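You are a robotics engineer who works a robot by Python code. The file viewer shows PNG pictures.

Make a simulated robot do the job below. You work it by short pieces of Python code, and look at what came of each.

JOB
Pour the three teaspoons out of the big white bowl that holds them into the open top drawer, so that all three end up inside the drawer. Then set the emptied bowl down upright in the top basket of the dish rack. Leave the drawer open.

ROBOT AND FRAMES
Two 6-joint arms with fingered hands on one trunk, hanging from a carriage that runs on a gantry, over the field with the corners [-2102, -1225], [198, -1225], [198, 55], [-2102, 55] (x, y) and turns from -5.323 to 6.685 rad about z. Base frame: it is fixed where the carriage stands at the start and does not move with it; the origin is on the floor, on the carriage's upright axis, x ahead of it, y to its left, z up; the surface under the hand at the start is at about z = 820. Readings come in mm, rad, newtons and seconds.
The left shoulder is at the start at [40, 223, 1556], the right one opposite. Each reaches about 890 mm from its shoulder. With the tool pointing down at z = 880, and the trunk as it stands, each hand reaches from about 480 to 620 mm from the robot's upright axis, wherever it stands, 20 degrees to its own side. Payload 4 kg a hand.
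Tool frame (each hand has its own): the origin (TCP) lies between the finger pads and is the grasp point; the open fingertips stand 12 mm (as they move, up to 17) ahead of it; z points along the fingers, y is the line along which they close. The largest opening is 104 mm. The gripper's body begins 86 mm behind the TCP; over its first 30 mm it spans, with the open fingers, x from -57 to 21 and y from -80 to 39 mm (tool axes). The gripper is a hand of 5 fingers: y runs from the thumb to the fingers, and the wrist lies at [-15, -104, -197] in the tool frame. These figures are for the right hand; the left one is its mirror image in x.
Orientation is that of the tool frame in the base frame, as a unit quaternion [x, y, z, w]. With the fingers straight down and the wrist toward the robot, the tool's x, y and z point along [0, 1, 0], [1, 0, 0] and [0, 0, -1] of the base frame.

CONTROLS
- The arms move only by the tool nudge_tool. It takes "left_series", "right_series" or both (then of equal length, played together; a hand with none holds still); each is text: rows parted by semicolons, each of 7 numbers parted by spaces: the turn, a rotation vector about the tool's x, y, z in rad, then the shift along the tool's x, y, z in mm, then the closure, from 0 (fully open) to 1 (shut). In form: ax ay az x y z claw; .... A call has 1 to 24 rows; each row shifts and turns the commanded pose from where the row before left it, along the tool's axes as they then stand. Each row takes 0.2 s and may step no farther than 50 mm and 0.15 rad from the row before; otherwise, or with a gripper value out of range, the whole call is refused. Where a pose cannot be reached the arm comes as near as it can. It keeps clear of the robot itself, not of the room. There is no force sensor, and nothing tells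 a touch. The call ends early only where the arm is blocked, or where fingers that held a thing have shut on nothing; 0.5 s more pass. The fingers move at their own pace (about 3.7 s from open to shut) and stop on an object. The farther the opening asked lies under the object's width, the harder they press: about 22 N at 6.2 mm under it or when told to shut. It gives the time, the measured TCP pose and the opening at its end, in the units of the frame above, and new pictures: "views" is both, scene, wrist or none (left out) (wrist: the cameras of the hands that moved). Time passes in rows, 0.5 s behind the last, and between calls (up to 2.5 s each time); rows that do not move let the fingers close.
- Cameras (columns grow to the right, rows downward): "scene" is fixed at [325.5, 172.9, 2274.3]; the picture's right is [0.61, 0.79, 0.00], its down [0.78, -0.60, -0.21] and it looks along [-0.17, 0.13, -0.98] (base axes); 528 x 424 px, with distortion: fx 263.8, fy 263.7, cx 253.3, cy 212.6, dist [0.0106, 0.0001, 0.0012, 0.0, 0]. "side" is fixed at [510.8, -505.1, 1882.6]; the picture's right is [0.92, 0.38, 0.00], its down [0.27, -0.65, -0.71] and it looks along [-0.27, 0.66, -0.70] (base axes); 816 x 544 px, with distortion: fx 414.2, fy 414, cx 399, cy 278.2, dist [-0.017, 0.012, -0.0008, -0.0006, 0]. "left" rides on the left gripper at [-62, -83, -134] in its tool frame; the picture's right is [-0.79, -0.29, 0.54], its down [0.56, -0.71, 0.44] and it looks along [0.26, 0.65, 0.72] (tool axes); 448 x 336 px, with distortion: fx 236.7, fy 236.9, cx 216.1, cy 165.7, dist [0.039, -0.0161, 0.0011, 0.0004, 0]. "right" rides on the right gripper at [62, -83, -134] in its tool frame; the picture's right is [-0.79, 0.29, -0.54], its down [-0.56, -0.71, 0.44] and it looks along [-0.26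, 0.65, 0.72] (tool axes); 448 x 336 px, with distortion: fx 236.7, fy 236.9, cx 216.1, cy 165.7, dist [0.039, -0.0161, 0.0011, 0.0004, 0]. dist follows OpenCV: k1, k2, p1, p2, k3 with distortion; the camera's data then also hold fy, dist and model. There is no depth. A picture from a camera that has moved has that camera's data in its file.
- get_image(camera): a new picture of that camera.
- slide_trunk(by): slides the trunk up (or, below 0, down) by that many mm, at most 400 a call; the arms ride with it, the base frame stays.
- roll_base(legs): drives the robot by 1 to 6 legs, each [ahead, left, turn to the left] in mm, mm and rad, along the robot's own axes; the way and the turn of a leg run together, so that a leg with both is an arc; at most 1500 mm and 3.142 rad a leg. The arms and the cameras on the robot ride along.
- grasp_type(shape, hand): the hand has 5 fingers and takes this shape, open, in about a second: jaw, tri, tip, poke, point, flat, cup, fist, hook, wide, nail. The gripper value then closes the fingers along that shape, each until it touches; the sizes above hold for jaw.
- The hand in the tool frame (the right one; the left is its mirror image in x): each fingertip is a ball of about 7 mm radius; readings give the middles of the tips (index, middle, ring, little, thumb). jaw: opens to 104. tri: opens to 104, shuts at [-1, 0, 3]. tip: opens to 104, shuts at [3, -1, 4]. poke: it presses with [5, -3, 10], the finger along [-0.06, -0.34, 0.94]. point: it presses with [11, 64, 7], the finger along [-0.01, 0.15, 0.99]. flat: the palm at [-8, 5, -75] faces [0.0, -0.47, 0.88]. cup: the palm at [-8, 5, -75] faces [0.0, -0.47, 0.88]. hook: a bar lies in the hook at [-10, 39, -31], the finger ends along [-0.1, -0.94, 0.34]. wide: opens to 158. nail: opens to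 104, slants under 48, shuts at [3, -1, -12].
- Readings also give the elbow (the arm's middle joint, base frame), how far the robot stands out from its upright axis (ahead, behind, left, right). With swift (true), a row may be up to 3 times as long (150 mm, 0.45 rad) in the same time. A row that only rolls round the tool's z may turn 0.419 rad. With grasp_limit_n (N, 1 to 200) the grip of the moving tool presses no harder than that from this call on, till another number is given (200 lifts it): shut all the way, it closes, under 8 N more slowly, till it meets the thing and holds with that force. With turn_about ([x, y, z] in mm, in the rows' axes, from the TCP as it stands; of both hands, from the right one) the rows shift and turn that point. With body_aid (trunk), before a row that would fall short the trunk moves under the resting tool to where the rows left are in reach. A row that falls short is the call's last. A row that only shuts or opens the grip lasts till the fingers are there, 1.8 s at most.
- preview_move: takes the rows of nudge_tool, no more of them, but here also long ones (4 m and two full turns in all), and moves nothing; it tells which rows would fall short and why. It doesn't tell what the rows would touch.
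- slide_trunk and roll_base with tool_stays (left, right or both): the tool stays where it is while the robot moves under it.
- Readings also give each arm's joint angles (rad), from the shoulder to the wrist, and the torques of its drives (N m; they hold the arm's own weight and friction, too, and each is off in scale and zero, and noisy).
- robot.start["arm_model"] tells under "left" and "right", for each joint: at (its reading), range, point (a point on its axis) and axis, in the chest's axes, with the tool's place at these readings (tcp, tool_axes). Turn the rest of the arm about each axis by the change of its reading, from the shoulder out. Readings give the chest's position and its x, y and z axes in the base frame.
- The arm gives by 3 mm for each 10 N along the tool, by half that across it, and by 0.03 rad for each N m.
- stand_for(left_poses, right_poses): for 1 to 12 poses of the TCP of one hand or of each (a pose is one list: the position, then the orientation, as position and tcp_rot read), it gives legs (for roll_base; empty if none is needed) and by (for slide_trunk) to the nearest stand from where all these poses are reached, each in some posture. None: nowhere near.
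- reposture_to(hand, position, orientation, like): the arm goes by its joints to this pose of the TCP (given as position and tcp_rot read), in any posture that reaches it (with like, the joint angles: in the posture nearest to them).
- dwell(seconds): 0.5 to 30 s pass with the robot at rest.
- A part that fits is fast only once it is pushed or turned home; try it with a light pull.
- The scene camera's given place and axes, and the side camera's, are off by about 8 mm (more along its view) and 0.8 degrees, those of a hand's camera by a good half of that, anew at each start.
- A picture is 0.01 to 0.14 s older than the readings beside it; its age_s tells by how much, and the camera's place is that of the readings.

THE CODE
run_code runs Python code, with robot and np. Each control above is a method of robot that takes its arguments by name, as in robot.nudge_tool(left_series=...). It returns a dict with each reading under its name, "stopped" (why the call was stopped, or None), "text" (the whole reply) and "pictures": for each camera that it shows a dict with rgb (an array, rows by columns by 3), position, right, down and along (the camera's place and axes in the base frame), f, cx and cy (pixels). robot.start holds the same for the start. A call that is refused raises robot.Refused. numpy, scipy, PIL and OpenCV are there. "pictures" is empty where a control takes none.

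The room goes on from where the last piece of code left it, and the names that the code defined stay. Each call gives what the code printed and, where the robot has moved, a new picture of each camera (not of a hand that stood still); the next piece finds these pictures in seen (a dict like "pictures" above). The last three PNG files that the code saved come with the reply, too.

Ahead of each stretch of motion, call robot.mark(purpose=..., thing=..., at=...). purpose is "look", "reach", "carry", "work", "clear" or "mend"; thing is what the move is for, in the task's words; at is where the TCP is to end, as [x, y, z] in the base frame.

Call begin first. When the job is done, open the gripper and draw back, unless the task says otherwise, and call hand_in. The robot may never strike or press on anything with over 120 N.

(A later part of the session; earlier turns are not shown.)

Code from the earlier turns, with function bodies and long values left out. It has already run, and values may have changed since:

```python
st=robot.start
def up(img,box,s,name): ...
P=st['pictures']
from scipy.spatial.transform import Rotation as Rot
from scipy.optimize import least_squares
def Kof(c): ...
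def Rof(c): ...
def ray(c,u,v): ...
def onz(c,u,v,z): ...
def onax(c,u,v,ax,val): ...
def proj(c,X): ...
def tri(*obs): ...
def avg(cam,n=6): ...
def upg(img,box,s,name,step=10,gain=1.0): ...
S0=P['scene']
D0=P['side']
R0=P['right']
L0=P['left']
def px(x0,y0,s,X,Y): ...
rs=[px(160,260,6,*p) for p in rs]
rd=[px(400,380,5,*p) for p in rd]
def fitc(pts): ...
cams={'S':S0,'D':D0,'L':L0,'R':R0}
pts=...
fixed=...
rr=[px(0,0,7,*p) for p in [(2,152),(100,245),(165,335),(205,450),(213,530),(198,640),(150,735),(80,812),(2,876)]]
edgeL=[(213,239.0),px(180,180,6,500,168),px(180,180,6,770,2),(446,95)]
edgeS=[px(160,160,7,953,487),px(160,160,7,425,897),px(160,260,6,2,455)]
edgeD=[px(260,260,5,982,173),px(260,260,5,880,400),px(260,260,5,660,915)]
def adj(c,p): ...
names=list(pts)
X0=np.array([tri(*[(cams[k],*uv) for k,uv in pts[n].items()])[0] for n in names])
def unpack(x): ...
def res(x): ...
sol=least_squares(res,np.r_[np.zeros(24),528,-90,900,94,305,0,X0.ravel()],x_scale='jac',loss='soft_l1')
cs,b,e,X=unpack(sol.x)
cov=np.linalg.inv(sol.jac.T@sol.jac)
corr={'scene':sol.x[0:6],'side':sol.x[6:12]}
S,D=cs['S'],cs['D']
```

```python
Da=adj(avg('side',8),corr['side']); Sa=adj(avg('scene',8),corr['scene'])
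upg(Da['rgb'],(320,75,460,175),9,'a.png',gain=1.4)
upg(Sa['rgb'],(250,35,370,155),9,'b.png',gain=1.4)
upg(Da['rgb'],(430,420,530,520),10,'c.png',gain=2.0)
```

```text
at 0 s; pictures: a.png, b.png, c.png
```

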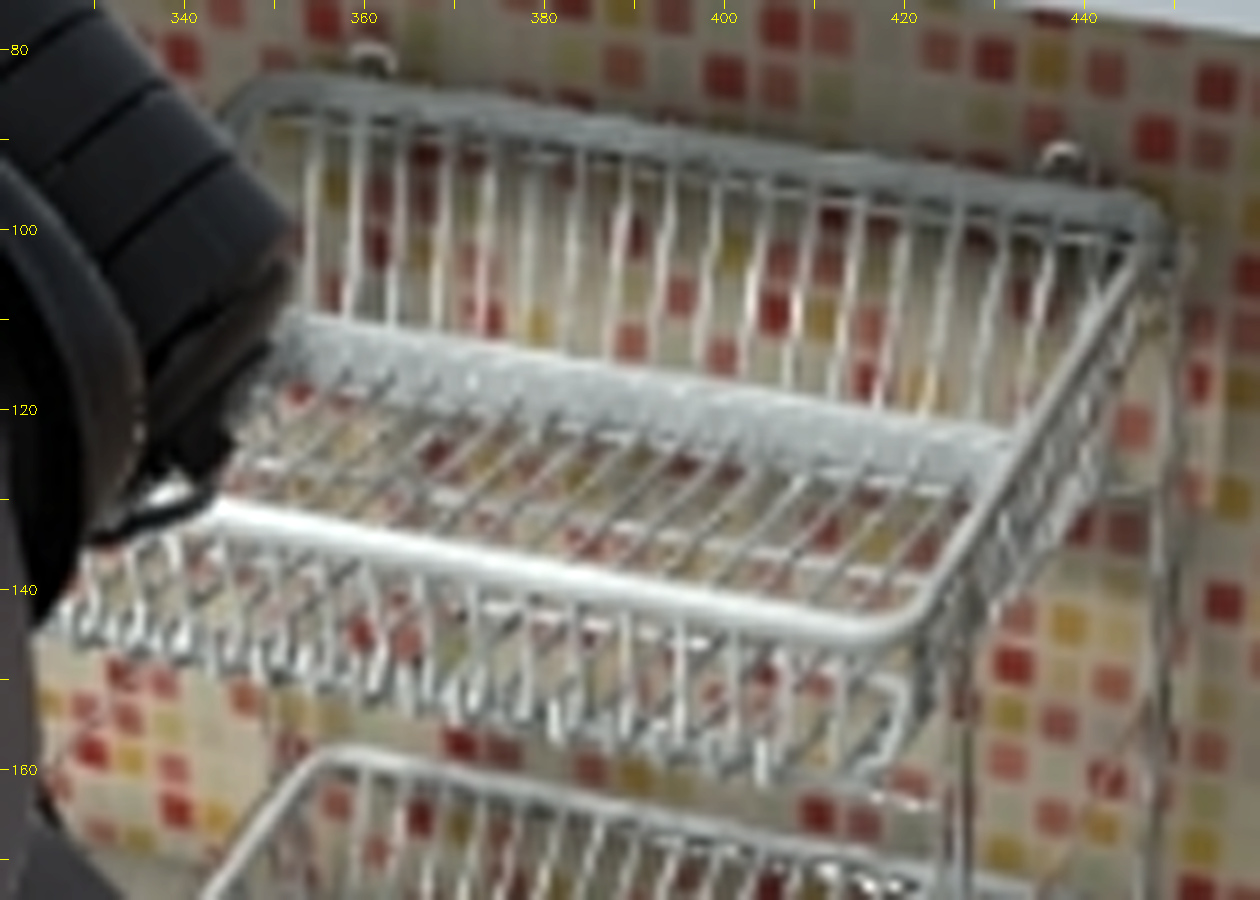

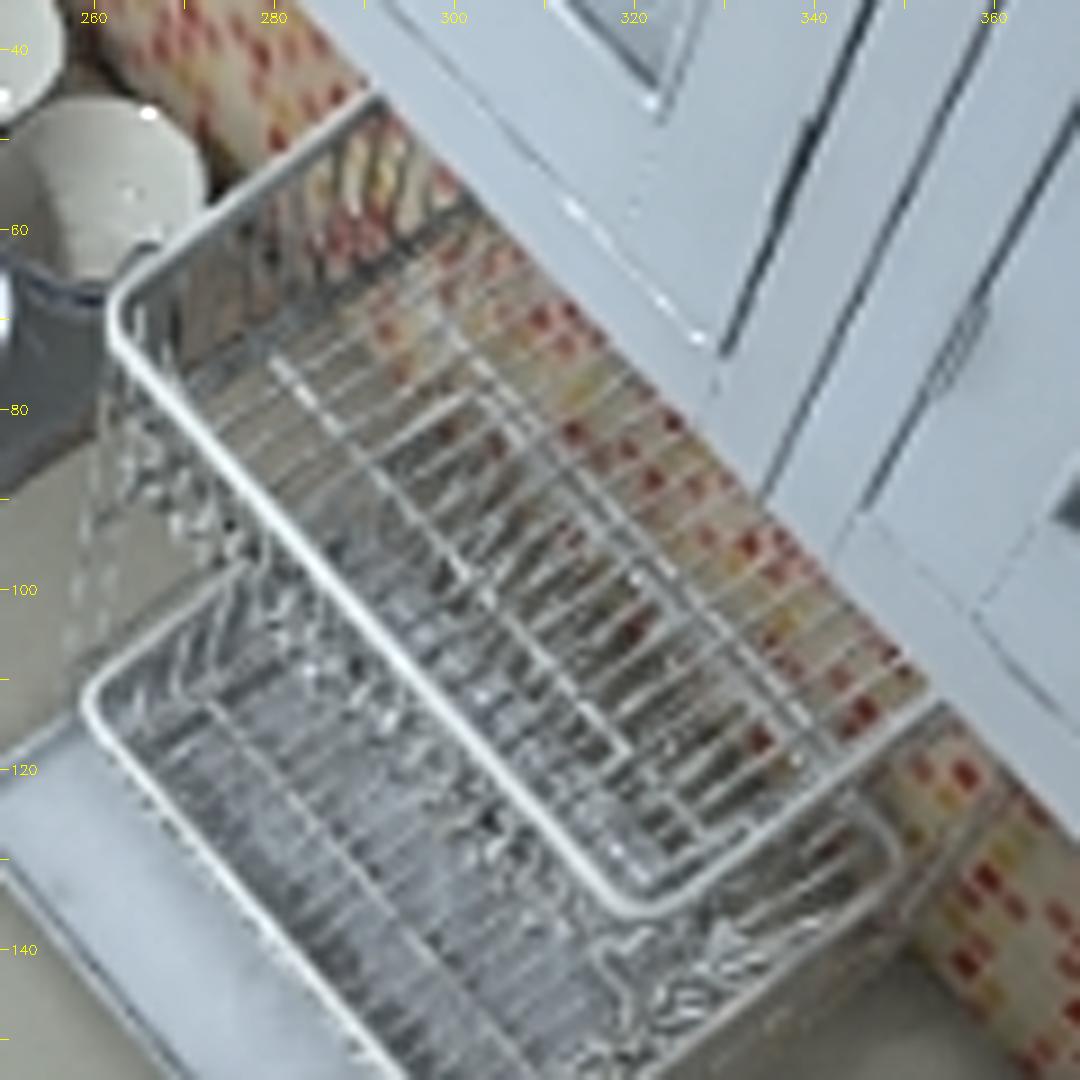

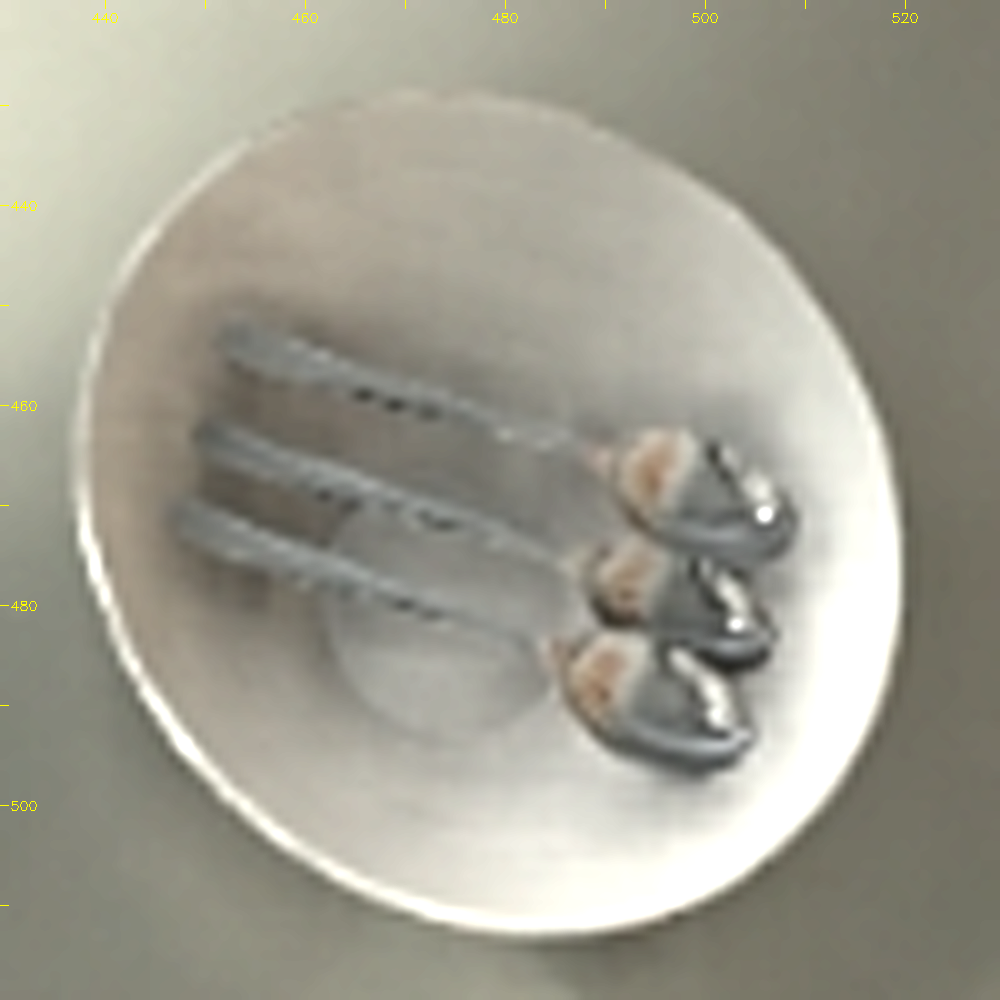

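```python
a=lambda X,Y:px(320,75,9,X,Y); bb=lambda X,Y:px(250,35,9,X,Y); cc=lambda X,Y:px(430,420,10,X,Y)
def xline(obs):
    # line parallel to x through rays
    A=[];B=[]
    for c,uv in obs:
        o,d=ray(c,*uv); n=np.array([d[2],-d[1]]);n/=np.linalg.norm(n);A.append(n);B.append(n@o[1:])
    s=np.linalg.lstsq(np.array(A),np.array(B),rcond=None)[0]; return s,(np.array(A)@s-B).round(1)
print('front rim',xline([(D,a(230,515)),(D,a(800,622)),(S,bb(200,425)),(S,bb(560,840))]))
print('wire near',xline([(D,a(480,608)),(D,a(640,640)),(S,bb(280,365)),(S,bb(625,750))]))
print('wire far',xline([(D,a(600,527)),(D,a(890,575)),(D,a(260,465)),(S,bb(480,360)),(S,bb(800,715))]))
for p in [(300,88),(700,150),(1100,205),(1155,225),(1050,400),(940,580),(235,120)]: print('rim D',onz(D,*a(*p),1217))
for p in [(375,100),(200,230),(115,315),(700,875),(930,705)]: print('rim S',onz(S,*bb(*p),1217))
for p in [(400,330),(980,430),(400,395),(950,485)]: print('back band',onax(D,*a(*p),1,1075),onz(D,*a(*p),1110))
for p in [(200,665),(760,780)]: print('front low',onax(D,*a(*p),1,765),onz(D,*a(*p),1110))
for p in [(465,215),(200,385)]: print('left band',onax(S,*bb(*p),0,-365))
print('bowl floor',onax(D,*cc(450,625),1,-85), onz(D,*cc(327,625),830),onz(D,*cc(450,743),830))
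for p in [(215,340),(195,432),(170,515),(798,525),(775,645),(755,740)]: print('spoon ends',onz(D,*cc(*p),878))
for p in [(455,200),(905,345),(130,687),(660,910)]: print('drawer top',onz(D,*px(260,260,5,*p),726))
print('drawer floor',onax(D,*px(260,260,5,470,265),0,-69),onax(D,*px(260,260,5,850,382),1,425))
print('front top',onax(D,*px(260,260,5,457,147),0,-69),onax(D,*px(260,260,5,75,712),0,-69))
print('kettle',onz(S,*px(160,260,6,900,210),840),tri((S,*px(160,260,6,950,235)),(D,555,315))))
print('teapot',onz(S,*px(160,260,6,527,787),880),onz(S,*px(160,260,6,437,787),880))
```

```text
Traceback (most recent call last):
  File "code7", line 22
    print('kettle',onz(S,*px(160,260,6,900,210),840),tri((S,*px(160,260,6,950,235)),(D,555,315))))
                                                                                                 ^
SyntaxError: unmatched ')'
at 0 s; pictures: none, as the robot has not moved
```

```python
a=lambda X,Y:px(320,75,9,X,Y); bb=lambda X,Y:px(250,35,9,X,Y); cc=lambda X,Y:px(430,420,10,X,Y)
def xline(obs):
    A=[];B=[]
    for c,uv in obs:
        o,d=ray(c,*uv); n=np.array([d[2],-d[1]]);n/=np.linalg.norm(n);A.append(n);B.append(n@o[1:])
    s=np.linalg.lstsq(np.array(A),np.array(B),rcond=None)[0]; return s,(np.array(A)@s-B).round(1)
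print('front rim',xline([(D,a(230,515)),(D,a(800,622)),(S,bb(200,425)),(S,bb(560,840))]))
print('wire near',xline([(D,a(480,608)),(D,a(640,640)),(S,bb(280,365)),(S,bb(625,750))]))
print('wire far',xline([(D,a(600,527)),(D,a(890,575)),(D,a(260,465)),(S,bb(480,360)),(S,bb(800,715))]))
for p in [(300,88),(700,150),(1100,205),(1155,225),(1050,400),(940,580),(235,120)]: print('rim D',onz(D,*a(*p),1217))
for p in [(375,100),(200,230),(115,315),(700,875),(930,705)]: print('rim S',onz(S,*bb(*p),1217))
for p in [(400,330),(980,430),(400,395),(950,485)]: print('back band',onax(D,*a(*p),1,1075),onz(D,*a(*p),1110))
for p in [(200,665),(760,780)]: print('front low',onax(D,*a(*p),1,765),onz(D,*a(*p),1110))
for p in [(465,215),(200,385)]: print('left band',onax(S,*bb(*p),0,-365))
print('bowl floor',onax(D,*cc(450,625),1,-85), onz(D,*cc(327,625),830),onz(D,*cc(450,743),830))
for p in [(215,340),(195,432),(170,515),(798,525),(775,645),(755,740)]: print('spoon ends',onz(D,*cc(*p),878))
for p in [(455,200),(905,345),(130,687),(660,910)]: print('drawer top',onz(D,*px(260,260,5,*p),726))
print('drawer floor',onax(D,*px(260,260,5,470,265),0,-69),onax(D,*px(260,260,5,850,382),1,425))
print('front top',onax(D,*px(260,260,5,457,147),0,-69),onax(D,*px(260,260,5,75,712),0,-69))
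print('kettle',onz(S,*px(160,260,6,900,210),840),tri((S,*px(160,260,6,950,235)),(D,555,315)))
print('teapot',onz(S,*px(160,260,6,527,787),880),onz(S,*px(160,260,6,437,787),880))
```

```text
front rim (array([ 758.987, 1215.94 ]), array([ 0.1, -0.1,  1.2, -1.2]))
wire near (array([ 860.65 , 1140.521]), array([ 0.3, -0.3, -0. ,  0. ]))
wire far (array([ 947.693, 1143.578]), array([-0.7,  1.4, -0.7,  0.9, -0.9]))
rim D [-411.165 1192.164 1217.   ]
rim D [-196.153 1190.05  1217.   ]
rim D [   2.402 1196.548 1217.   ]
rim D [  33.299 1183.294 1217.   ]
rim D [  49.665  984.445 1217.   ]
rim D [  63.254  810.251 1217.   ]
rim D [-421.024 1142.048 1217.   ]
rim S [-379.248  954.504 1217.   ]
rim S [-372.381  831.352 1217.   ]
rim S [-358.815  764.701 1217.   ]
rim S [  63.863  799.794 1217.   ]
rim S [  63.013  951.957 1217.   ]
back band [-303.609 1075.    1157.866] [-357.243 1178.742 1110.   ]
back band [ -10.867 1075.    1157.119] [ -44.669 1177.019 1110.   ]
back band [-305.827 1075.    1125.965] [-323.012 1108.149 1110.   ]
back band [ -24.18  1075.    1128.917] [ -37.578 1114.431 1110.   ]
front low [-247.459  765.    1143.494] [-281.727  822.192 1110.   ]
front low [   5.893  765.    1142.187] [ -16.008  819.864 1110.   ]
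left band [-365.    1033.477 1099.444]
left band [-365.     836.881 1106.494]
bowl floor [537.449 -85.    812.073] [ 509.34  -103.245  830.   ] [ 544.082 -118.143  830.   ]
spoon ends [465.522 -67.662 878.   ]
spoon ends [467.708 -90.641 878.   ]
spoon ends [ 468.103 -111.392  878.   ]
spoon ends [605.954 -57.722 878.   ]
spoon ends [606.621 -86.566 878.   ]
spoon ends [ 606.753 -108.77   878.   ]
drawer top [-70.575 415.131 726.   ]
drawer top [290.612 410.904 726.   ]
drawer top [-69.105 -28.538 726.   ]
drawer top [290.877 -33.566 726.   ]
drawer floor [-69.    422.494 643.431] [248.265 425.    645.646]
front top [-69.    424.6   775.514] [-69.    -72.169 768.1  ]
kettle [621.979 336.734 840.   ] (array([ 620.754,  333.518, 1028.973]), [0.7, 0.7])
teapot [ 766.373 -181.351  880.   ] [ 722.978 -237.284  880.   ]
at 0 s; pictures: none, as the robot has not moved
```

```python
Ra=adj(avg('right',6),sol.x[18:24])
upg(Ra['rgb'],(0,0,448,336),2.5,'a.png',step=20,gain=1.8)
upg(Sa['rgb'],(0,280,280,424),4.5,'b.png',gain=1.6)
print('counter end',onz(S,126,362,820),onz(S,163,423,820),onz(Ra,298,300,820),onz(Ra,300,260,820))
print('jug',onz(Ra,255,165,820),onz(Ra,250,125,900),onz(S,203,418,820),onz(S,203,418,900))
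AM=st['arm_model']
def fk(q,h='right'):
    m=AM[h];R=np.eye(3);t=np.zeros(3);pts=[]
    for i in range(7):
        p=np.array(m['point'][i]);ax=np.array(m['axis'][i]);pts.append(R@p+t)
        if i==2: continue
        Ri=Rot.from_rotvec(ax/np.linalg.norm(ax)*(q[i]-m['at'][i])).as_matrix()
        t=R@(p-Ri@p)+t;R=R@Ri
    return R@np.array(m['tcp'])+t,R@np.array(m['tool_axes']).T,np.array(pts)
def Rz(a): return Rot.from_euler('z',a).as_matrix()
IDX=[0,1,3,4,5,6]
def ik(p,R,base,q0,h='right'):
    # base=(x,y,heading,chest z)
    B=Rz(base[2]);o=np.array([base[0],base[1],base[3]]);pl=B.T@(p-o);Rl=B.T@R
    rg=np.array(AM[h]['range'])[IDX]
    def full(x):
        q=np.zeros(7);q[IDX]=x;return q
    def f(x):
        pp,RR,_=fk(full(x),h);return np.r_[pp-pl,300*Rot.from_matrix(RR.T@Rl).as_rotvec()]
    r=least_squares(f,np.clip(np.array(q0)[IDX],rg[:,0]+1e-3,rg[:,1]-1e-3),bounds=(rg[:,0],rg[:,1]),max_nfev=60)
    q=full(r.x);return q,np.linalg.norm(r.fun),fk(q,h)[2]@B.T+o
def Rtool(head,tilt):
    head=np.radians(head);tilt=np.radians(tilt)
    f=np.array([np.cos(head),np.sin(head),0]);u=np.array([0,0,1.])
    z=np.sin(tilt)*f-np.cos(tilt)*u;y=np.cos(tilt)*f+np.sin(tilt)*u
    return np.array([np.cross(y,z),y,z]).T
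print(fk(st['right_joint angles'])[:2],Rtool(0,0))
```

```text
counter end [ 311.166 -597.665  820.   ] [ 646.14 -597.64  820.  ] [ 574.083 -602.866  820.   ] [ 639.135 -602.549  820.   ]
jug [ 768.401 -465.346  820.   ] [ 748.945 -388.444  900.   ] [ 746.919 -435.361  820.   ] [ 723.859 -402.154  900.   ]
(array([ 526.882, -347.094, -573.934]), array([[ 0.001,  1.   ,  0.003],
       [ 1.   , -0.001,  0.   ],
       [ 0.   ,  0.003, -1.   ]])) [[-0.  1.  0.]
 [ 1.  0.  0.]
 [ 0.  0. -1.]]
at 0 s; pictures: a.png, b.png
```

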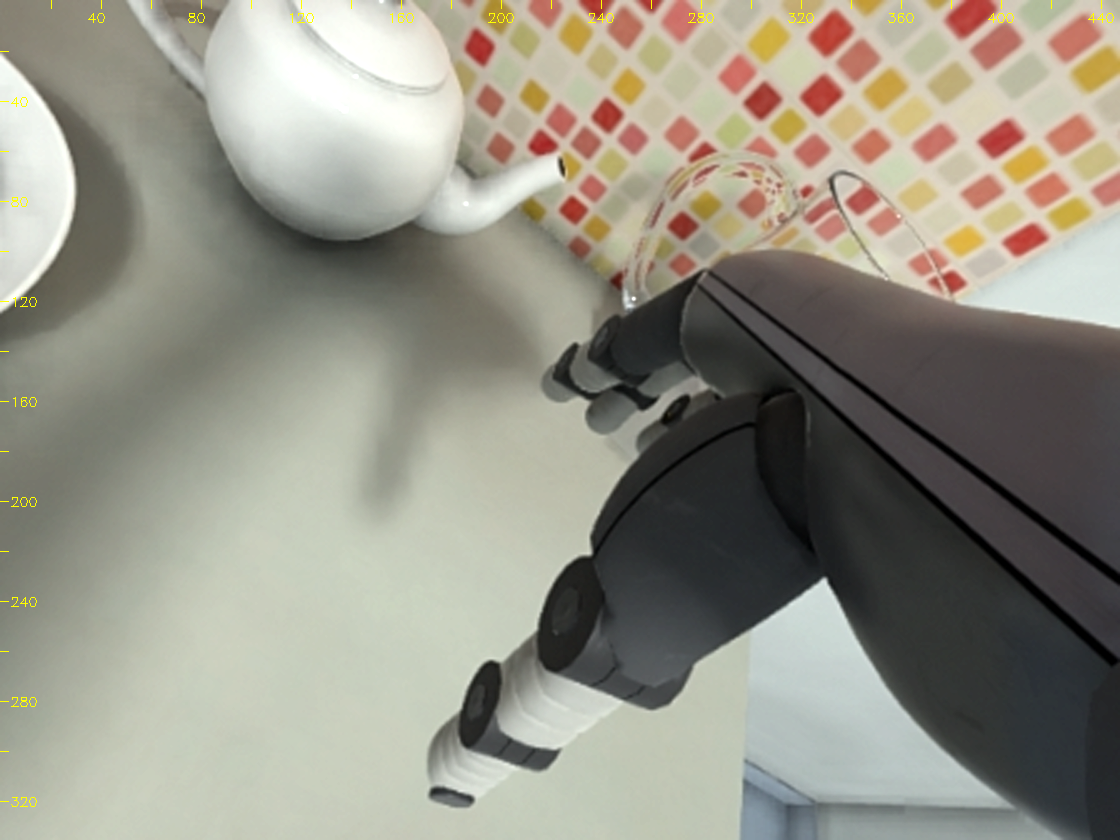

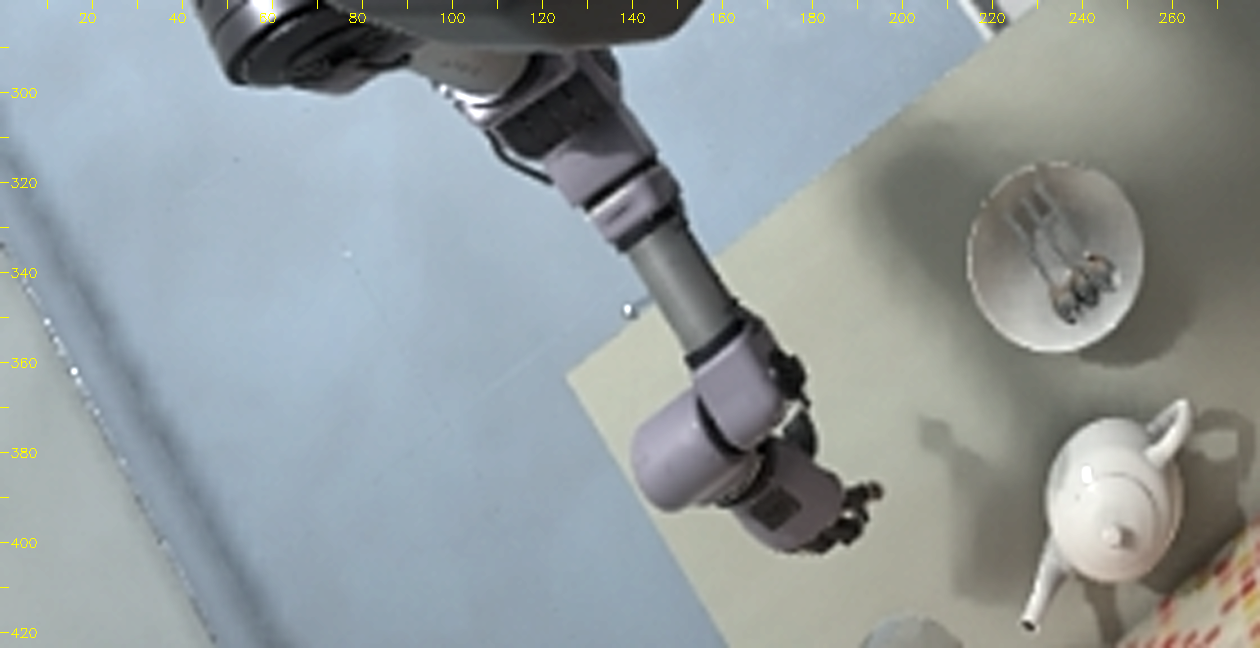

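```python
from scipy.interpolate import PchipInterpolator
C=np.array([535.,-85.])
def fw(h): return np.array([np.cos(np.radians(h)),np.sin(np.radians(h)),0])
q=np.array(st['right_joint angles'])
def show(tag,p,R,base):
    global q
    q,e,pp=ik(np.array(p,float),R,base,q); print(tag,q[IDX].round(2),round(e,1),'elb',pp[3].round(),'wr',pp[5].round())
G=np.array([100,-330,np.radians(30),1556])
for s in (.33,.66,1): show('stay',st['right_position'],Rtool(0,0),[*(G[:3]*s),1556])
G[3]=1416
show('trunk',st['right_position'],Rtool(0,0),G)
pg=np.r_[C,875]-75*fw(75); pre=pg-90*Rtool(75,38)[:,2]
for s in (.2,.4,.6,.8,1): show('reach',np.array(st['right_position'])*(1-s)+pre*s,Rtool(75*s,38*s),G)
show('grasp',pg,Rtool(75,38),G)
show('lift',pg+[0,0,80],Rtool(75,45),G)
Pp=np.array([-90,-290,np.radians(65),1416])
pl=Rz(Pp[2]-G[2])@(pg+[0,0,80]-np.r_[G[:2],0])+np.r_[Pp[:2],0];print(pl)
for s in (0,.2,.4,.6,.8,1): show('pour',pl*(1-s)+np.array([120,150,865])*s,Rtool(110,45-120*s),Pp)
for s in (.2,.4,.6,.8,1): show('up',np.array([120,150,865])*(1-s)+np.array([190,230,1330])*s,Rtool(110-25*s,-75+120*s),Pp)
K=np.array([-330,55,np.radians(90),1416])
for p in [(-150,600,1330),(-150,750,1320),(-150,860,1270),(-150,860,1205)]: show('rack',p,Rtool(95,38),K)
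```

```text
stay [-0.11  0.09  1.65 -0.05 -0.9   0.23] 0.0 elb [ 107. -354. 1212.] wr [ 422. -363. 1179.]
stay [-0.26 -0.08  1.76 -0.34 -0.89  0.43] 0.0 elb [ 112. -407. 1217.] wr [ 422. -363. 1179.]
stay [-0.33 -0.29  1.75 -0.65 -0.85  0.64] 0.0 elb [ 128. -456. 1235.] wr [ 422. -363. 1179.]
trunk [-0.27 -0.4   2.18 -0.56 -1.26  0.28] 15.9 elb [ 132. -414. 1102.] wr [ 434. -377. 1177.]
reach [-0.35 -0.4   2.2  -0.36 -1.04  0.01] 23.8 elb [ 109. -427. 1108.] wr [ 418. -390. 1151.]
reach [-0.42 -0.4   2.22 -0.08 -0.88 -0.33] 16.8 elb [  91. -438. 1115.] wr [ 404. -398. 1126.]
reach [-0.45 -0.37  2.22  0.24 -0.83 -0.67] 0.0 elb [  86. -451. 1114.] wr [ 400. -399. 1102.]
reach [-0.42 -0.18  2.16  0.66 -0.83 -0.9 ] 0.0 elb [ 120. -506. 1095.] wr [ 424. -410. 1070.]
reach [-0.33  0.    2.04  1.1  -0.87 -1.15] 0.0 elb [ 174. -546. 1081.] wr [ 463. -412. 1037.]
grasp [-0.18 -0.09  1.69  1.18 -0.81 -1.4 ] 0.0 elb [ 205. -493. 1073.] wr [ 477. -358.  966.]
lift [-0.24 -0.08  1.92  1.2  -0.85 -1.29] 0.0 elb [ 189. -505. 1075.] wr [ 475. -367. 1021.]
[151.456  89.721 955.   ]
pour [-0.24 -0.08  1.92  1.2  -0.85 -1.29] 0.0 elb [  83. -382. 1075.] wr [ 239. -106. 1021.]
pour [-0.11 -0.34  1.91  0.47 -1.16 -0.99] 0.0 elb [  22. -304. 1090.] wr [ 217.  -51. 1084.]
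pour [ 0.12 -0.4   1.66  0.08 -1.38 -0.82] 27.0 elb [  36. -230. 1105.] wr [ 217.   31. 1111.]
pour [ 0.43 -0.4   1.14 -0.18 -1.49 -0.62] 49.5 elb [  74. -148. 1140.] wr [ 206.  137. 1108.]
pour [ 0.97 -0.4   0.03 -0.24 -1.28 -0.3 ] 50.6 elb [ 125.  -39. 1261.] wr [ 172.  216. 1083.]
pour [ 0.91 -0.4   0.08 -0.35 -1.51 -0.25] 117.3 elb [ 121.  -48. 1246.] wr [ 168.  210. 1071.]
up [ 1.11 -0.4   0.03 -0.15 -1.42 -0.24] 51.9 elb [ 133.  -22. 1302.] wr [ 190.  252. 1156.]
up [ 1.28 -0.4   0.03 -0.01 -1.34 -0.23] 90.7 elb [ 139.   -8. 1356.] wr [ 205.  283. 1250.]
up [ 1.46 -0.4   0.03  0.09 -1.23 -0.18] 160.2 elb [ 143.   -3. 1410.] wr [ 215.  300. 1350.]
up [ 1.62 -0.34  0.03  0.23 -1.06 -0.22] 221.0 elb [ 162.   -7. 1461.] wr [ 253.  297. 1442.]
up [ 1.73 -0.27  0.03  0.42 -0.79 -0.35] 267.6 elb [ 181.  -17. 1498.] wr [ 290.  284. 1503.]
rack [ 1.82 -0.07  0.03  0.18 -1.14 -0.13] 309.3 elb [-131.  420. 1530.] wr [ -92.  732. 1579.]
rack [ 1.67 -0.09  0.03  0.14 -0.69 -0.12] 186.9 elb [-137.  433. 1479.] wr [-102.  749. 1482.]
rack [ 1.49 -0.1   0.03  0.04 -0.31 -0.04] 87.2 elb [-143.  439. 1420.] wr [-113.  751. 1373.]
rack [ 1.36 -0.11  0.03 -0.02 -0.14  0.  ] 79.3 elb [-144.  436. 1375.] wr [-115.  740. 1292.]
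at 0 s; pictures: none, as the robot has not moved
```

```python
q=np.array(st['right_joint angles'])
G=np.array([50,-260,np.radians(28),1556])
for s in (.5,1): show('stay',st['right_position'],Rtool(0,0),[*(G[:3]*s),1556])
G[3]=1416
show('trunk',st['right_position'],Rtool(0,0),G)
for s in (.2,.4,.6,.8,1): show('reach',np.array(st['right_position'])*(1-s)+pre*s,Rtool(75*s,38*s),G)
show('grasp',pg,Rtool(75,38),G)
show('lift',pg+[0,0,80],Rtool(75,45),G)
Pp=np.array([-150,-70,np.radians(58),1416])
pl=Rz(Pp[2]-G[2])@(pg+[0,0,80]-np.r_[G[:2],0])+np.r_[Pp[:2],0];print(pl)
for s in (0,.2,.4,.6,.8,1): show('pour',pl*(1-s)+np.array([110,150,865])*s,Rtool(105-30*s,45-120*s),Pp)
for s in (.2,.4,.6,.8,1): show('up',np.array([110,150,865])*(1-s)+np.array([230,290,1330])*s,Rtool(75+5*s,-75+120*min(1,s*1.3)),Pp)
K=np.array([-290,55,np.radians(85),1416])
pk=Rz(K[2]-Pp[2])@(np.array([230,290,1330])-np.r_[Pp[:2],0])+np.r_[K[:2],0];print(pk)
for p in [pk,(-140,750,1320),(-150,860,1270),(-150,860,1205)]: show('rack',p,Rtool(100,38),K)
for B in (G,Pp,K): print('left',Rz(B[2])@np.array([304,376,0])+np.r_[B[:2],0])
```

```text
stay [-0.15  0.11  1.66 -0.09 -0.9   0.33] 0.0 elb [ 108. -378. 1213.] wr [ 422. -363. 1179.]
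stay [-0.28 -0.05  1.75 -0.41 -0.91  0.62] 0.0 elb [ 123. -454. 1217.] wr [ 422. -363. 1179.]
trunk [-0.23 -0.09  2.19 -0.36 -1.36  0.41] 0.0 elb [ 133. -432. 1075.] wr [ 422. -363. 1179.]
reach [-0.32 -0.13  2.21 -0.25 -1.11  0.15] 0.0 elb [ 100. -434. 1082.] wr [ 400. -369. 1156.]
reach [-0.38 -0.09  2.21  0.   -0.92 -0.11] 0.0 elb [  87. -457. 1087.] wr [ 392. -382. 1130.]
reach [-0.41  0.02  2.19  0.37 -0.78 -0.4 ] 0.0 elb [  97. -497. 1089.] wr [ 400. -399. 1102.]
reach [-0.39  0.18  2.12  0.85 -0.71 -0.74] 0.0 elb [ 131. -540. 1091.] wr [ 424. -410. 1070.]
reach [-0.29  0.31  1.97  1.39 -0.78 -1.15] 0.0 elb [ 182. -560. 1093.] wr [ 463. -412. 1037.]
grasp [-0.12  0.13  1.64  1.4  -0.82 -1.4 ] 0.0 elb [ 200. -483. 1074.] wr [ 477. -358.  966.]
lift [-0.19  0.19  1.86  1.46 -0.8  -1.29] 0.0 elb [ 192. -510. 1078.] wr [ 475. -367. 1021.]
[201.934 251.61  955.   ]
pour [-0.19  0.19  1.86  1.46 -0.8  -1.29] 0.0 elb [  98. -216. 1078.] wr [ 272.   49. 1021.]
pour [-0.2  -0.11  2.03  0.61 -1.1  -0.85] 0.0 elb [   8. -168. 1075.] wr [ 225.   67. 1084.]
pour [-0.11 -0.39  1.96  0.01 -1.38 -0.75] 0.0 elb [ -53.  -90. 1096.] wr [ 185.  118. 1121.]
pour [ 0.05 -0.4   1.7  -0.28 -1.61 -0.54] 23.3 elb [ -29.  -44. 1101.] wr [ 189.  183. 1117.]
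pour [ 0.22 -0.4   1.31 -0.43 -1.8  -0.3 ] 19.6 elb [  -2.   -0. 1113.] wr [ 180.  254. 1081.]
pour [ 0.41 -0.38  0.82 -0.38 -1.93 -0.03] 0.0 elb [  35.   44. 1134.] wr [ 167.  304. 1017.]
up [ 0.22 -0.4   1.61 -0.39 -1.97 -0.31] 36.1 elb [  -2.    0. 1113.] wr [ 207.  230. 1162.]
up [ 0.14 -0.4   2.14 -0.18 -1.9  -0.44] 47.8 elb [ -14.  -19. 1107.] wr [ 217.  133. 1258.]
up [ 0.06 -0.4   2.47  0.09 -1.65 -0.49] 35.0 elb [ -28.  -42. 1102.] wr [ 205.   61. 1291.]
up [ 0.06 -0.4   2.51  0.29 -1.3  -0.54] 23.8 elb [ -28.  -42. 1102.] wr [ 203.   61. 1295.]
up [ 0.42 -0.4   2.51  0.16 -1.61 -0.39] 7.1 elb [  30.   51. 1139.] wr [ 216.   75. 1395.]
[-114.854  548.279 1330.   ]
rack [ 0.52 -0.4   2.46  0.01 -1.73 -0.34] 28.2 elb [-182.  271. 1157.] wr [ -30.  358. 1421.]
rack [ 0.76 -0.39  1.7  -0.09 -1.17 -0.23] 0.0 elb [-173.  327. 1205.] wr [ -90.  552. 1411.]
rack [ 0.95 -0.29  1.1  -0.03 -0.77 -0.15] 0.0 elb [-138.  369. 1249.] wr [-100.  662. 1361.]
rack [ 0.87 -0.28  1.04 -0.01 -0.63 -0.18] 0.0 elb [-136.  355. 1227.] wr [-100.  662. 1296.]
left [141.895 214.708   0.   ]
left [-307.771  387.056    0.   ]
left [-638.074  390.614    0.   ]
at 0 s; pictures: none, as the robot has not moved
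```

```python
for Z,Pp,K,h1,pc,hc in [(1436,[-170,-20,50],[-390,55,90],55,[290,250,1320],55)]:
    G[3]=Z; q=np.array([-0.12,0.13,0,1.64,1.4,-0.82,-1.4])
    show('grasp',pg,Rtool(75,38),G)
    pl0=np.array([400,-140,960.])
    show('lift',pl0,Rtool(65,45),G)
    Pp=np.array([Pp[0],Pp[1],np.radians(Pp[2]),Z]);K=np.array([K[0],K[1],np.radians(K[2]),Z])
    pl=Rz(Pp[2]-G[2])@(pl0-np.r_[G[:2],0])+np.r_[Pp[:2],0];h0=65+np.degrees(Pp[2]-G[2]);print(pl,h0)
    pe=np.array([100,140,870])
    for s in (0,.2,.4,.6,.8,1): show('pour',pl*(1-s)+pe*s,Rtool(h0+(h1-h0)*s,45-120*s),Pp)
    for s in (.2,.4,.6,.8,1): show('up',pe*(1-s)+np.array(pc)*s,Rtool(h1+(hc-h1)*s,-75+120*min(1,s*1.3)),Pp)
    pk=Rz(K[2]-Pp[2])@(np.array(pc)-np.r_[Pp[:2],0])+np.r_[K[:2],0];hk=hc+np.degrees(K[2]-Pp[2]);print(pk,hk)
    for p in [pk,(-140,750,1320),(-150,860,1270),(-150,860,1205)]: show('rack',p,Rtool(hk,38),K)
```

```text
grasp [-0.1   0.13  1.55  1.45 -0.82 -1.49] 0.0 elb [ 207. -479. 1093.] wr [ 477. -358.  966.]
lift [-0.51 -0.16  2.06  1.25 -0.73 -1.45] 0.0 elb [  40. -457. 1125.] wr [ 323. -340. 1026.]
[109.562 222.374 960.   ] 87.0
pour [-0.51 -0.16  2.06  1.25 -0.73 -1.45] 0.0 elb [-106. -206. 1125.] wr [ 113.    8. 1026.]
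pour [-0.49 -0.4   2.14  0.49 -0.94 -1.03] 16.5 elb [-154. -139. 1142.] wr [ 111.   28. 1080.]
pour [-0.31 -0.4   2.03  0.06 -1.24 -0.66] 51.3 elb [-120.  -98. 1125.] wr [ 149.   68. 1107.]
pour [-0.09 -0.4   1.77 -0.24 -1.55 -0.37] 55.4 elb [ -75.  -44. 1118.] wr [ 179.  143. 1111.]
pour [ 0.11 -0.4   1.41 -0.39 -1.79 -0.12] 26.6 elb [ -36.    2. 1124.] wr [ 187.  220. 1082.]
pour [ 0.3  -0.34  0.97 -0.26 -1.96  0.11] 0.0 elb [  21.   37. 1135.] wr [ 206.  265. 1022.]
up [ 0.12 -0.4   1.69 -0.39 -1.94 -0.12] 23.4 elb [ -33.    5. 1125.] wr [ 213.  196. 1167.]
up [ 0.04 -0.4   2.17 -0.26 -1.8  -0.27] 46.3 elb [ -49.  -14. 1121.] wr [ 208.  106. 1258.]
up [-0.07 -0.4   2.48 -0.05 -1.46 -0.37] 46.8 elb [ -71.  -40. 1118.] wr [ 185.   38. 1287.]
up [-0.09 -0.4   2.51  0.14 -1.04 -0.47] 36.6 elb [ -76.  -45. 1118.] wr [ 183.   36. 1283.]
up [ 0.3  -0.4   2.51 -0.05 -1.4  -0.36] 21.6 elb [   2.   48. 1142.] wr [ 205.   57. 1385.]
[-211.172  557.514 1320.   ] 95.0
rack [ 0.4  -0.4   2.49 -0.13 -1.59 -0.33] 20.3 elb [-301.  247. 1157.] wr [-154.  362. 1411.]
rack [ 0.68 -0.01  1.82  0.08 -1.19 -0.06] 0.0 elb [-170.  334. 1186.] wr [-107.  548. 1411.]
rack [ 0.85 -0.03  1.26  0.08 -0.81 -0.09] 0.0 elb [-176.  374. 1233.] wr [-117.  658. 1361.]
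rack [ 0.78 -0.03  1.19  0.1  -0.66 -0.12] 0.0 elb [-176.  358. 1212.] wr [-117.  658. 1296.]
at 0 s; pictures: none, as the robot has not moved
```

```python
cur=st
def leg_to(x,y,h):
    x0,y0,h0=cur['robot x, y, heading'];t=h-h0
    d=Rz(-h0-t/2)@np.array([x-x0,y-y0,0]);k=1 if abs(t)<1e-4 else (t/2)/np.sin(t/2)
    return [float(d[0]*k),float(d[1]*k),float(t)]
robot.mark(purpose='reach',thing='big white bowl',at=[float(v) for v in pg])
cur=robot.roll_base(legs=[leg_to(50,-260,np.radians(28))],tool_stays='right');print(cur['text'])
if not cur['stopped']:
    cur=robot.slide_trunk(by=-120,tool_stays='right');print(cur['text'])
```

```text
clock: 5.9
left_position: [91.5, 188.8, 981.0]
left_tcp_rot: [0.518, 0.856, 0.0, 0.0]
left_opening: 103.6
left_shape: jaw
left_fingertips: [[-11.2, 58.1, 3.6], [9.7, 58.6, 3.8], [31.8, 58.8, 0.0], [55.6, 55.0, -17.9], [-0.1, -58.6, 2.2]]
left_joint angles: [-0.744, 0.445, 0.0, 1.965, 0.147, -0.564, 0.314]
left_joint torques: [-1.14, 4.9, 0.07, 6.72, -0.88, 0.85, 0.07]
left_elbow: [-254.9, 2.9, 1306.3]
right_position: [524.2, -349.2, 980.9]
right_tcp_rot: [0.708, 0.706, -0.001, 0.0]
right_opening: 103.9
right_shape: jaw
right_fingertips: [[11.2, 58.1, 3.3], [-10.1, 59.1, 3.8], [-31.5, 58.9, 0.2], [-55.3, 54.8, -18.4], [0.4, -58.7, 2.7]]
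right_joint angles: [-0.279, -0.047, 0.0, 1.752, -0.401, -0.916, 0.613]
right_joint torques: [4.62, -1.05, 0.26, 7.7, -1.58, 0.82, 0.03]
right_elbow: [122.7, -453.0, 1218.8]
trunk travel left (down, up): [-729.0, 71.0]
robot x, y, heading: [50.2, -257.7, 0.483]
stands out: [447.0, 221.0, 439.0, 386.0]
chest position: [48.3, -259.5, 1555.4]
chest axes: [[0.8863, 0.4632, -0.0001], [-0.4632, 0.8863, 0.0001], [0.0001, 0.0, 1.0]]
clock: 8.4
left_position: [91.1, 189.4, 862.3]
left_tcp_rot: [0.518, 0.856, 0.0, 0.0]
left_opening: 103.6
left_shape: jaw
left_fingertips: [[-11.2, 58.1, 3.6], [9.7, 58.6, 3.8], [31.8, 58.8, 0.0], [55.6, 55.0, -17.9], [-0.1, -58.6, 2.2]]
left_joint angles: [-0.742, 0.445, 0.0, 1.963, 0.147, -0.564, 0.312]
left_joint torques: [-0.94, 4.85, -0.04, 6.32, -0.86, 0.9, 0.05]
left_elbow: [-253.7, -0.1, 1189.0]
right_position: [524.9, -350.7, 982.8]
right_tcp_rot: [0.708, 0.706, 0.0, 0.0]
right_opening: 103.9
right_shape: jaw
right_fingertips: [[11.2, 58.1, 3.3], [-10.1, 59.1, 3.8], [-31.5, 58.9, 0.2], [-55.3, 54.8, -18.4], [0.4, -58.7, 2.7]]
right_joint angles: [-0.246, -0.082, 0.0, 2.133, -0.353, -1.295, 0.433]
right_joint torques: [3.67, -0.78, 0.07, 7.5, -1.39, 0.98, 0.12]
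right_elbow: [124.5, -436.0, 1097.3]
trunk travel left (down, up): [-609.0, 191.0]
robot x, y, heading: [50.2, -257.7, 0.483]
stands out: [447.0, 221.0, 439.0, 386.0]
chest position: [47.3, -257.8, 1437.4]
chest axes: [[0.8863, 0.4632, 0.0], [-0.4632, 0.8863, 0.0], [0.0, 0.0, 1.0]]
at 8 s; pictures: scene, left, side
```

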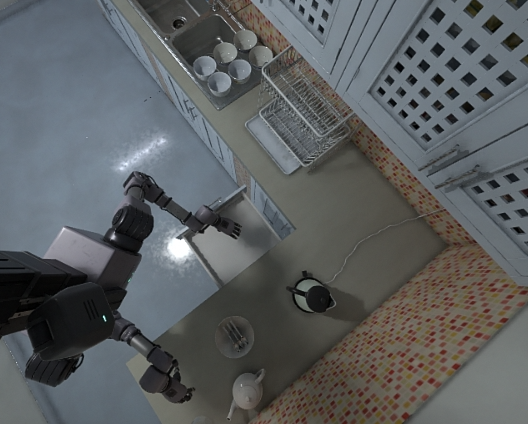

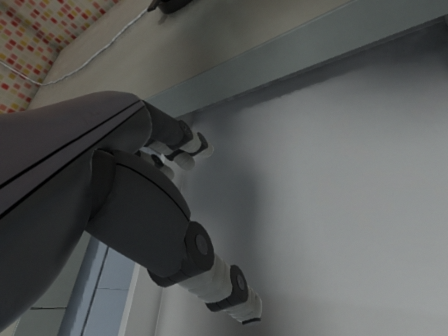

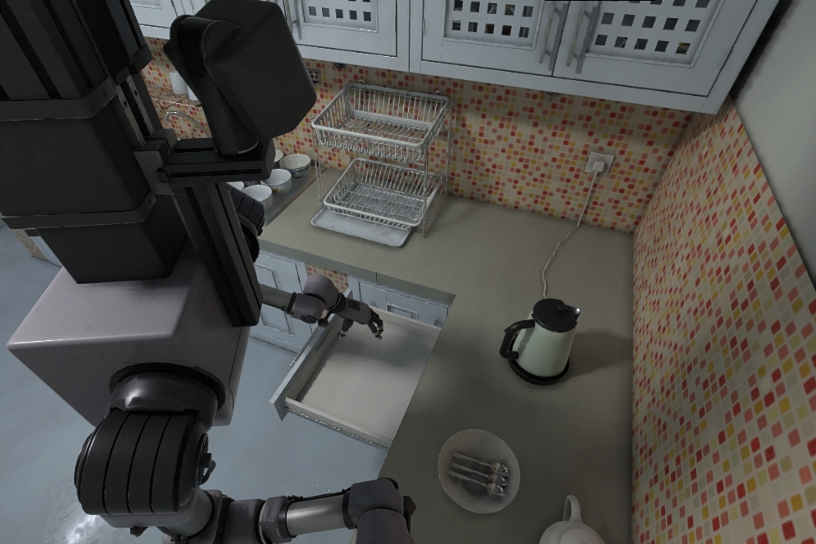

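```python
def pose(): return np.array(cur['right_position'],float),Rot.from_quat(cur['right_tcp_rot']).as_matrix()
def base(): return np.array([*cur['robot x, y, heading'],cur['chest position'][2]])
def rows_for(poses,start=None):
    p,R=start or pose();out=[]
    for p2,R2,c in poses:
        rv=Rot.from_matrix(R.T@R2).as_rotvec();d=R.T@(np.array(p2)-p)
        assert np.linalg.norm(rv)<=0.15 and np.linalg.norm(d)<=50,(rv,d)
        out.append('%.5f %.5f %.5f %.2f %.2f %.2f %.3f'%(*rv,*d,c));p,R=np.array(p2,float),R2
    return '; '.join(out)
def ease(n,k=0.6):
    t=np.arange(1,n+1)/n; return (1-k)*t+k*(3*t**2-2*t**3)
def line(p1,R1,c0,c1,n,start=None,k=0.6):
    p,R=start or pose();rv=Rot.from_matrix(R.T@R1).as_rotvec()
    return [(p+(np.array(p1)-p)*s,R@Rot.from_rotvec(rv*s).as_matrix(),c0+(c1-c0)*(i+1)/n) for i,s in enumerate(ease(n,k))]
def check(poses,B=None,every=3):
    global q
    q=np.array(cur['right_joint angles'])
    for i,(p,R,c) in enumerate(poses):
        q,e,pp=ik(np.array(p,float),R,base() if B is None else B,q)
        if i%every==0 or i==len(poses)-1 or e>1: print(i,np.round(p),q[IDX].round(2),round(e,1),'elb',pp[3].round(),'wr',pp[5].round())
def brief(r):
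    for k in ['stopped','clock','right_position','right_tcp_rot','right_opening','right_fingertips','right_joint angles','right_joint torques','robot x, y, heading','chest position']: print(k,r.get(k))
def go(poses,**kw):
    global cur
    cur=robot.nudge_tool(right_series=rows_for(poses),**kw);brief(cur)
    p,R=pose();print('err',(p-poses[-1][0]).round(1),Rot.from_matrix(poses[-1][1].T@R).as_rotvec().round(3))
p0,_=pose()
path=[(p0+(pre-p0)*s,Rtool(75*s,38*s),0.5*min(1,(i+1)/12)) for i,s in enumerate(ease(15))]
check(path)
print(robot.preview_move(right_series=rows_for(path))['text'])
go(path)
```

```text
0 [ 524. -346.  982.] [-0.27 -0.09  2.14 -0.34 -1.25  0.39] 0.0 elb [ 120. -439. 1099.] wr [ 416. -366. 1176.]
3 [ 520. -321.  975.] [-0.34 -0.11  2.15 -0.23 -1.03  0.16] 0.0 elb [  95. -442. 1105.] wr [ 398. -371. 1156.]
6 [ 514. -287.  966.] [-0.41 -0.05  2.15  0.11 -0.81 -0.2 ] 0.0 elb [  85. -471. 1110.] wr [ 392. -389. 1123.]
9 [ 508. -251.  957.] [-0.4   0.11  2.1   0.67 -0.69 -0.64] 0.0 elb [ 113. -521. 1111.] wr [ 411. -407. 1085.]
12 [ 503. -222.  949.] [-0.33  0.26  1.97  1.24 -0.72 -1.07] 0.0 elb [ 161. -551. 1113.] wr [ 446. -413. 1051.]
14 [ 501. -211.  946.] [-0.27  0.3   1.89  1.44 -0.78 -1.24] 0.0 elb [ 183. -553. 1112.] wr [ 463. -412. 1037.]
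every row is in reach
right fingertips at the last pose, as now bent (base frame): [[503.0, -162.0, 977.0], [523.0, -166.0, 977.0], [543.0, -173.0, 980.0], [562.0, -193.0, 992.0], [489.0, -254.0, 906.0]]
stopped None
clock 11.8
right_position [500.9, -210.7, 944.0]
right_tcp_rot [0.124, 0.938, 0.322, 0.041]
right_opening 51.4
right_fingertips [[8.7, 32.9, 3.9], [-10.1, 33.0, 4.3], [-28.8, 34.1, 0.3], [-50.8, 32.7, -12.5], [0.4, -32.6, 3.0]]
right_joint angles [-0.265, 0.29, 0.0, 1.883, 1.436, -0.791, -1.243]
right_joint torques [4.06, 2.02, 0.43, 8.09, 0.1, 0.52, 0.05]
robot x, y, heading [50.2, -257.7, 0.483]
chest position [47.1, -257.8, 1437.4]
err [-0.3  0.3 -1.9] [0.002 0.002 0.002]
at 12 s; pictures: scene, right, side
```

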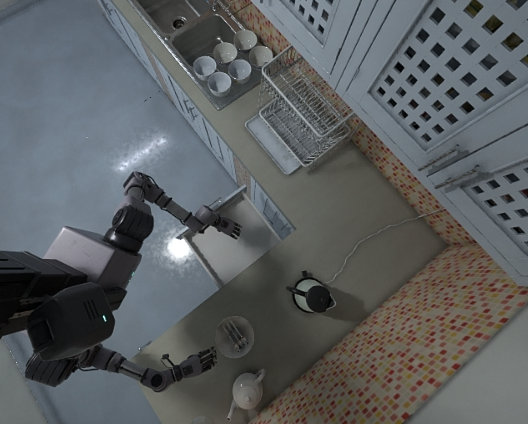

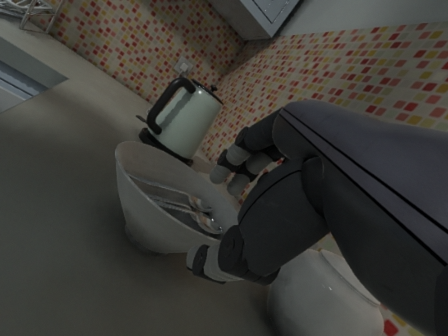

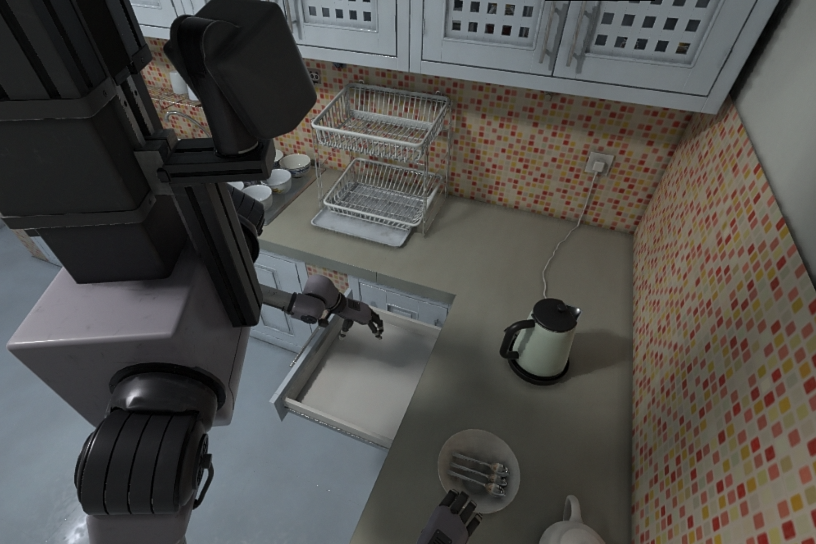

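```python
R1=avg('right',8); D1=avg('side',4); S1=avg('scene',4)
upg(R1['rgb'],(100,120,260,290),6.5,'a.png',gain=2.6)
upg(D1['rgb'],(410,420,530,544),8,'b.png',gain=2.0)
upg(D1['rgb'],(300,70,460,250),6,'c.png',gain=1.4)
p,R=pose();T=np.array(cur['right_fingertips'])@R.T+p
print(T,proj(R1,T),proj(D,T),proj(S,T),R1['position'])
```

```text
[[ 499.888 -181.062  961.144]
 [ 518.131 -185.616  960.834]
 [ 535.793 -191.993  964.612]
 [ 554.749 -206.352  973.792]
 [ 494.265 -233.658  921.62 ]] [[217.321 176.141]
 [235.089 188.805]
 [255.57  198.082]
 [286.055 208.448]
 [198.624 260.094]] [[453.889 493.267]
 [461.679 499.028]
 [469.327 505.017]
 [477.136 514.644]
 [442.104 523.72 ]] [[212.105 346.906]
 [213.624 350.987]
 [214.635 355.542]
 [214.227 362.017]
 [203.482 350.89 ]] [ 401.6 -338.8  999.1]
at 12 s; pictures: a.png, b.png, c.png
```

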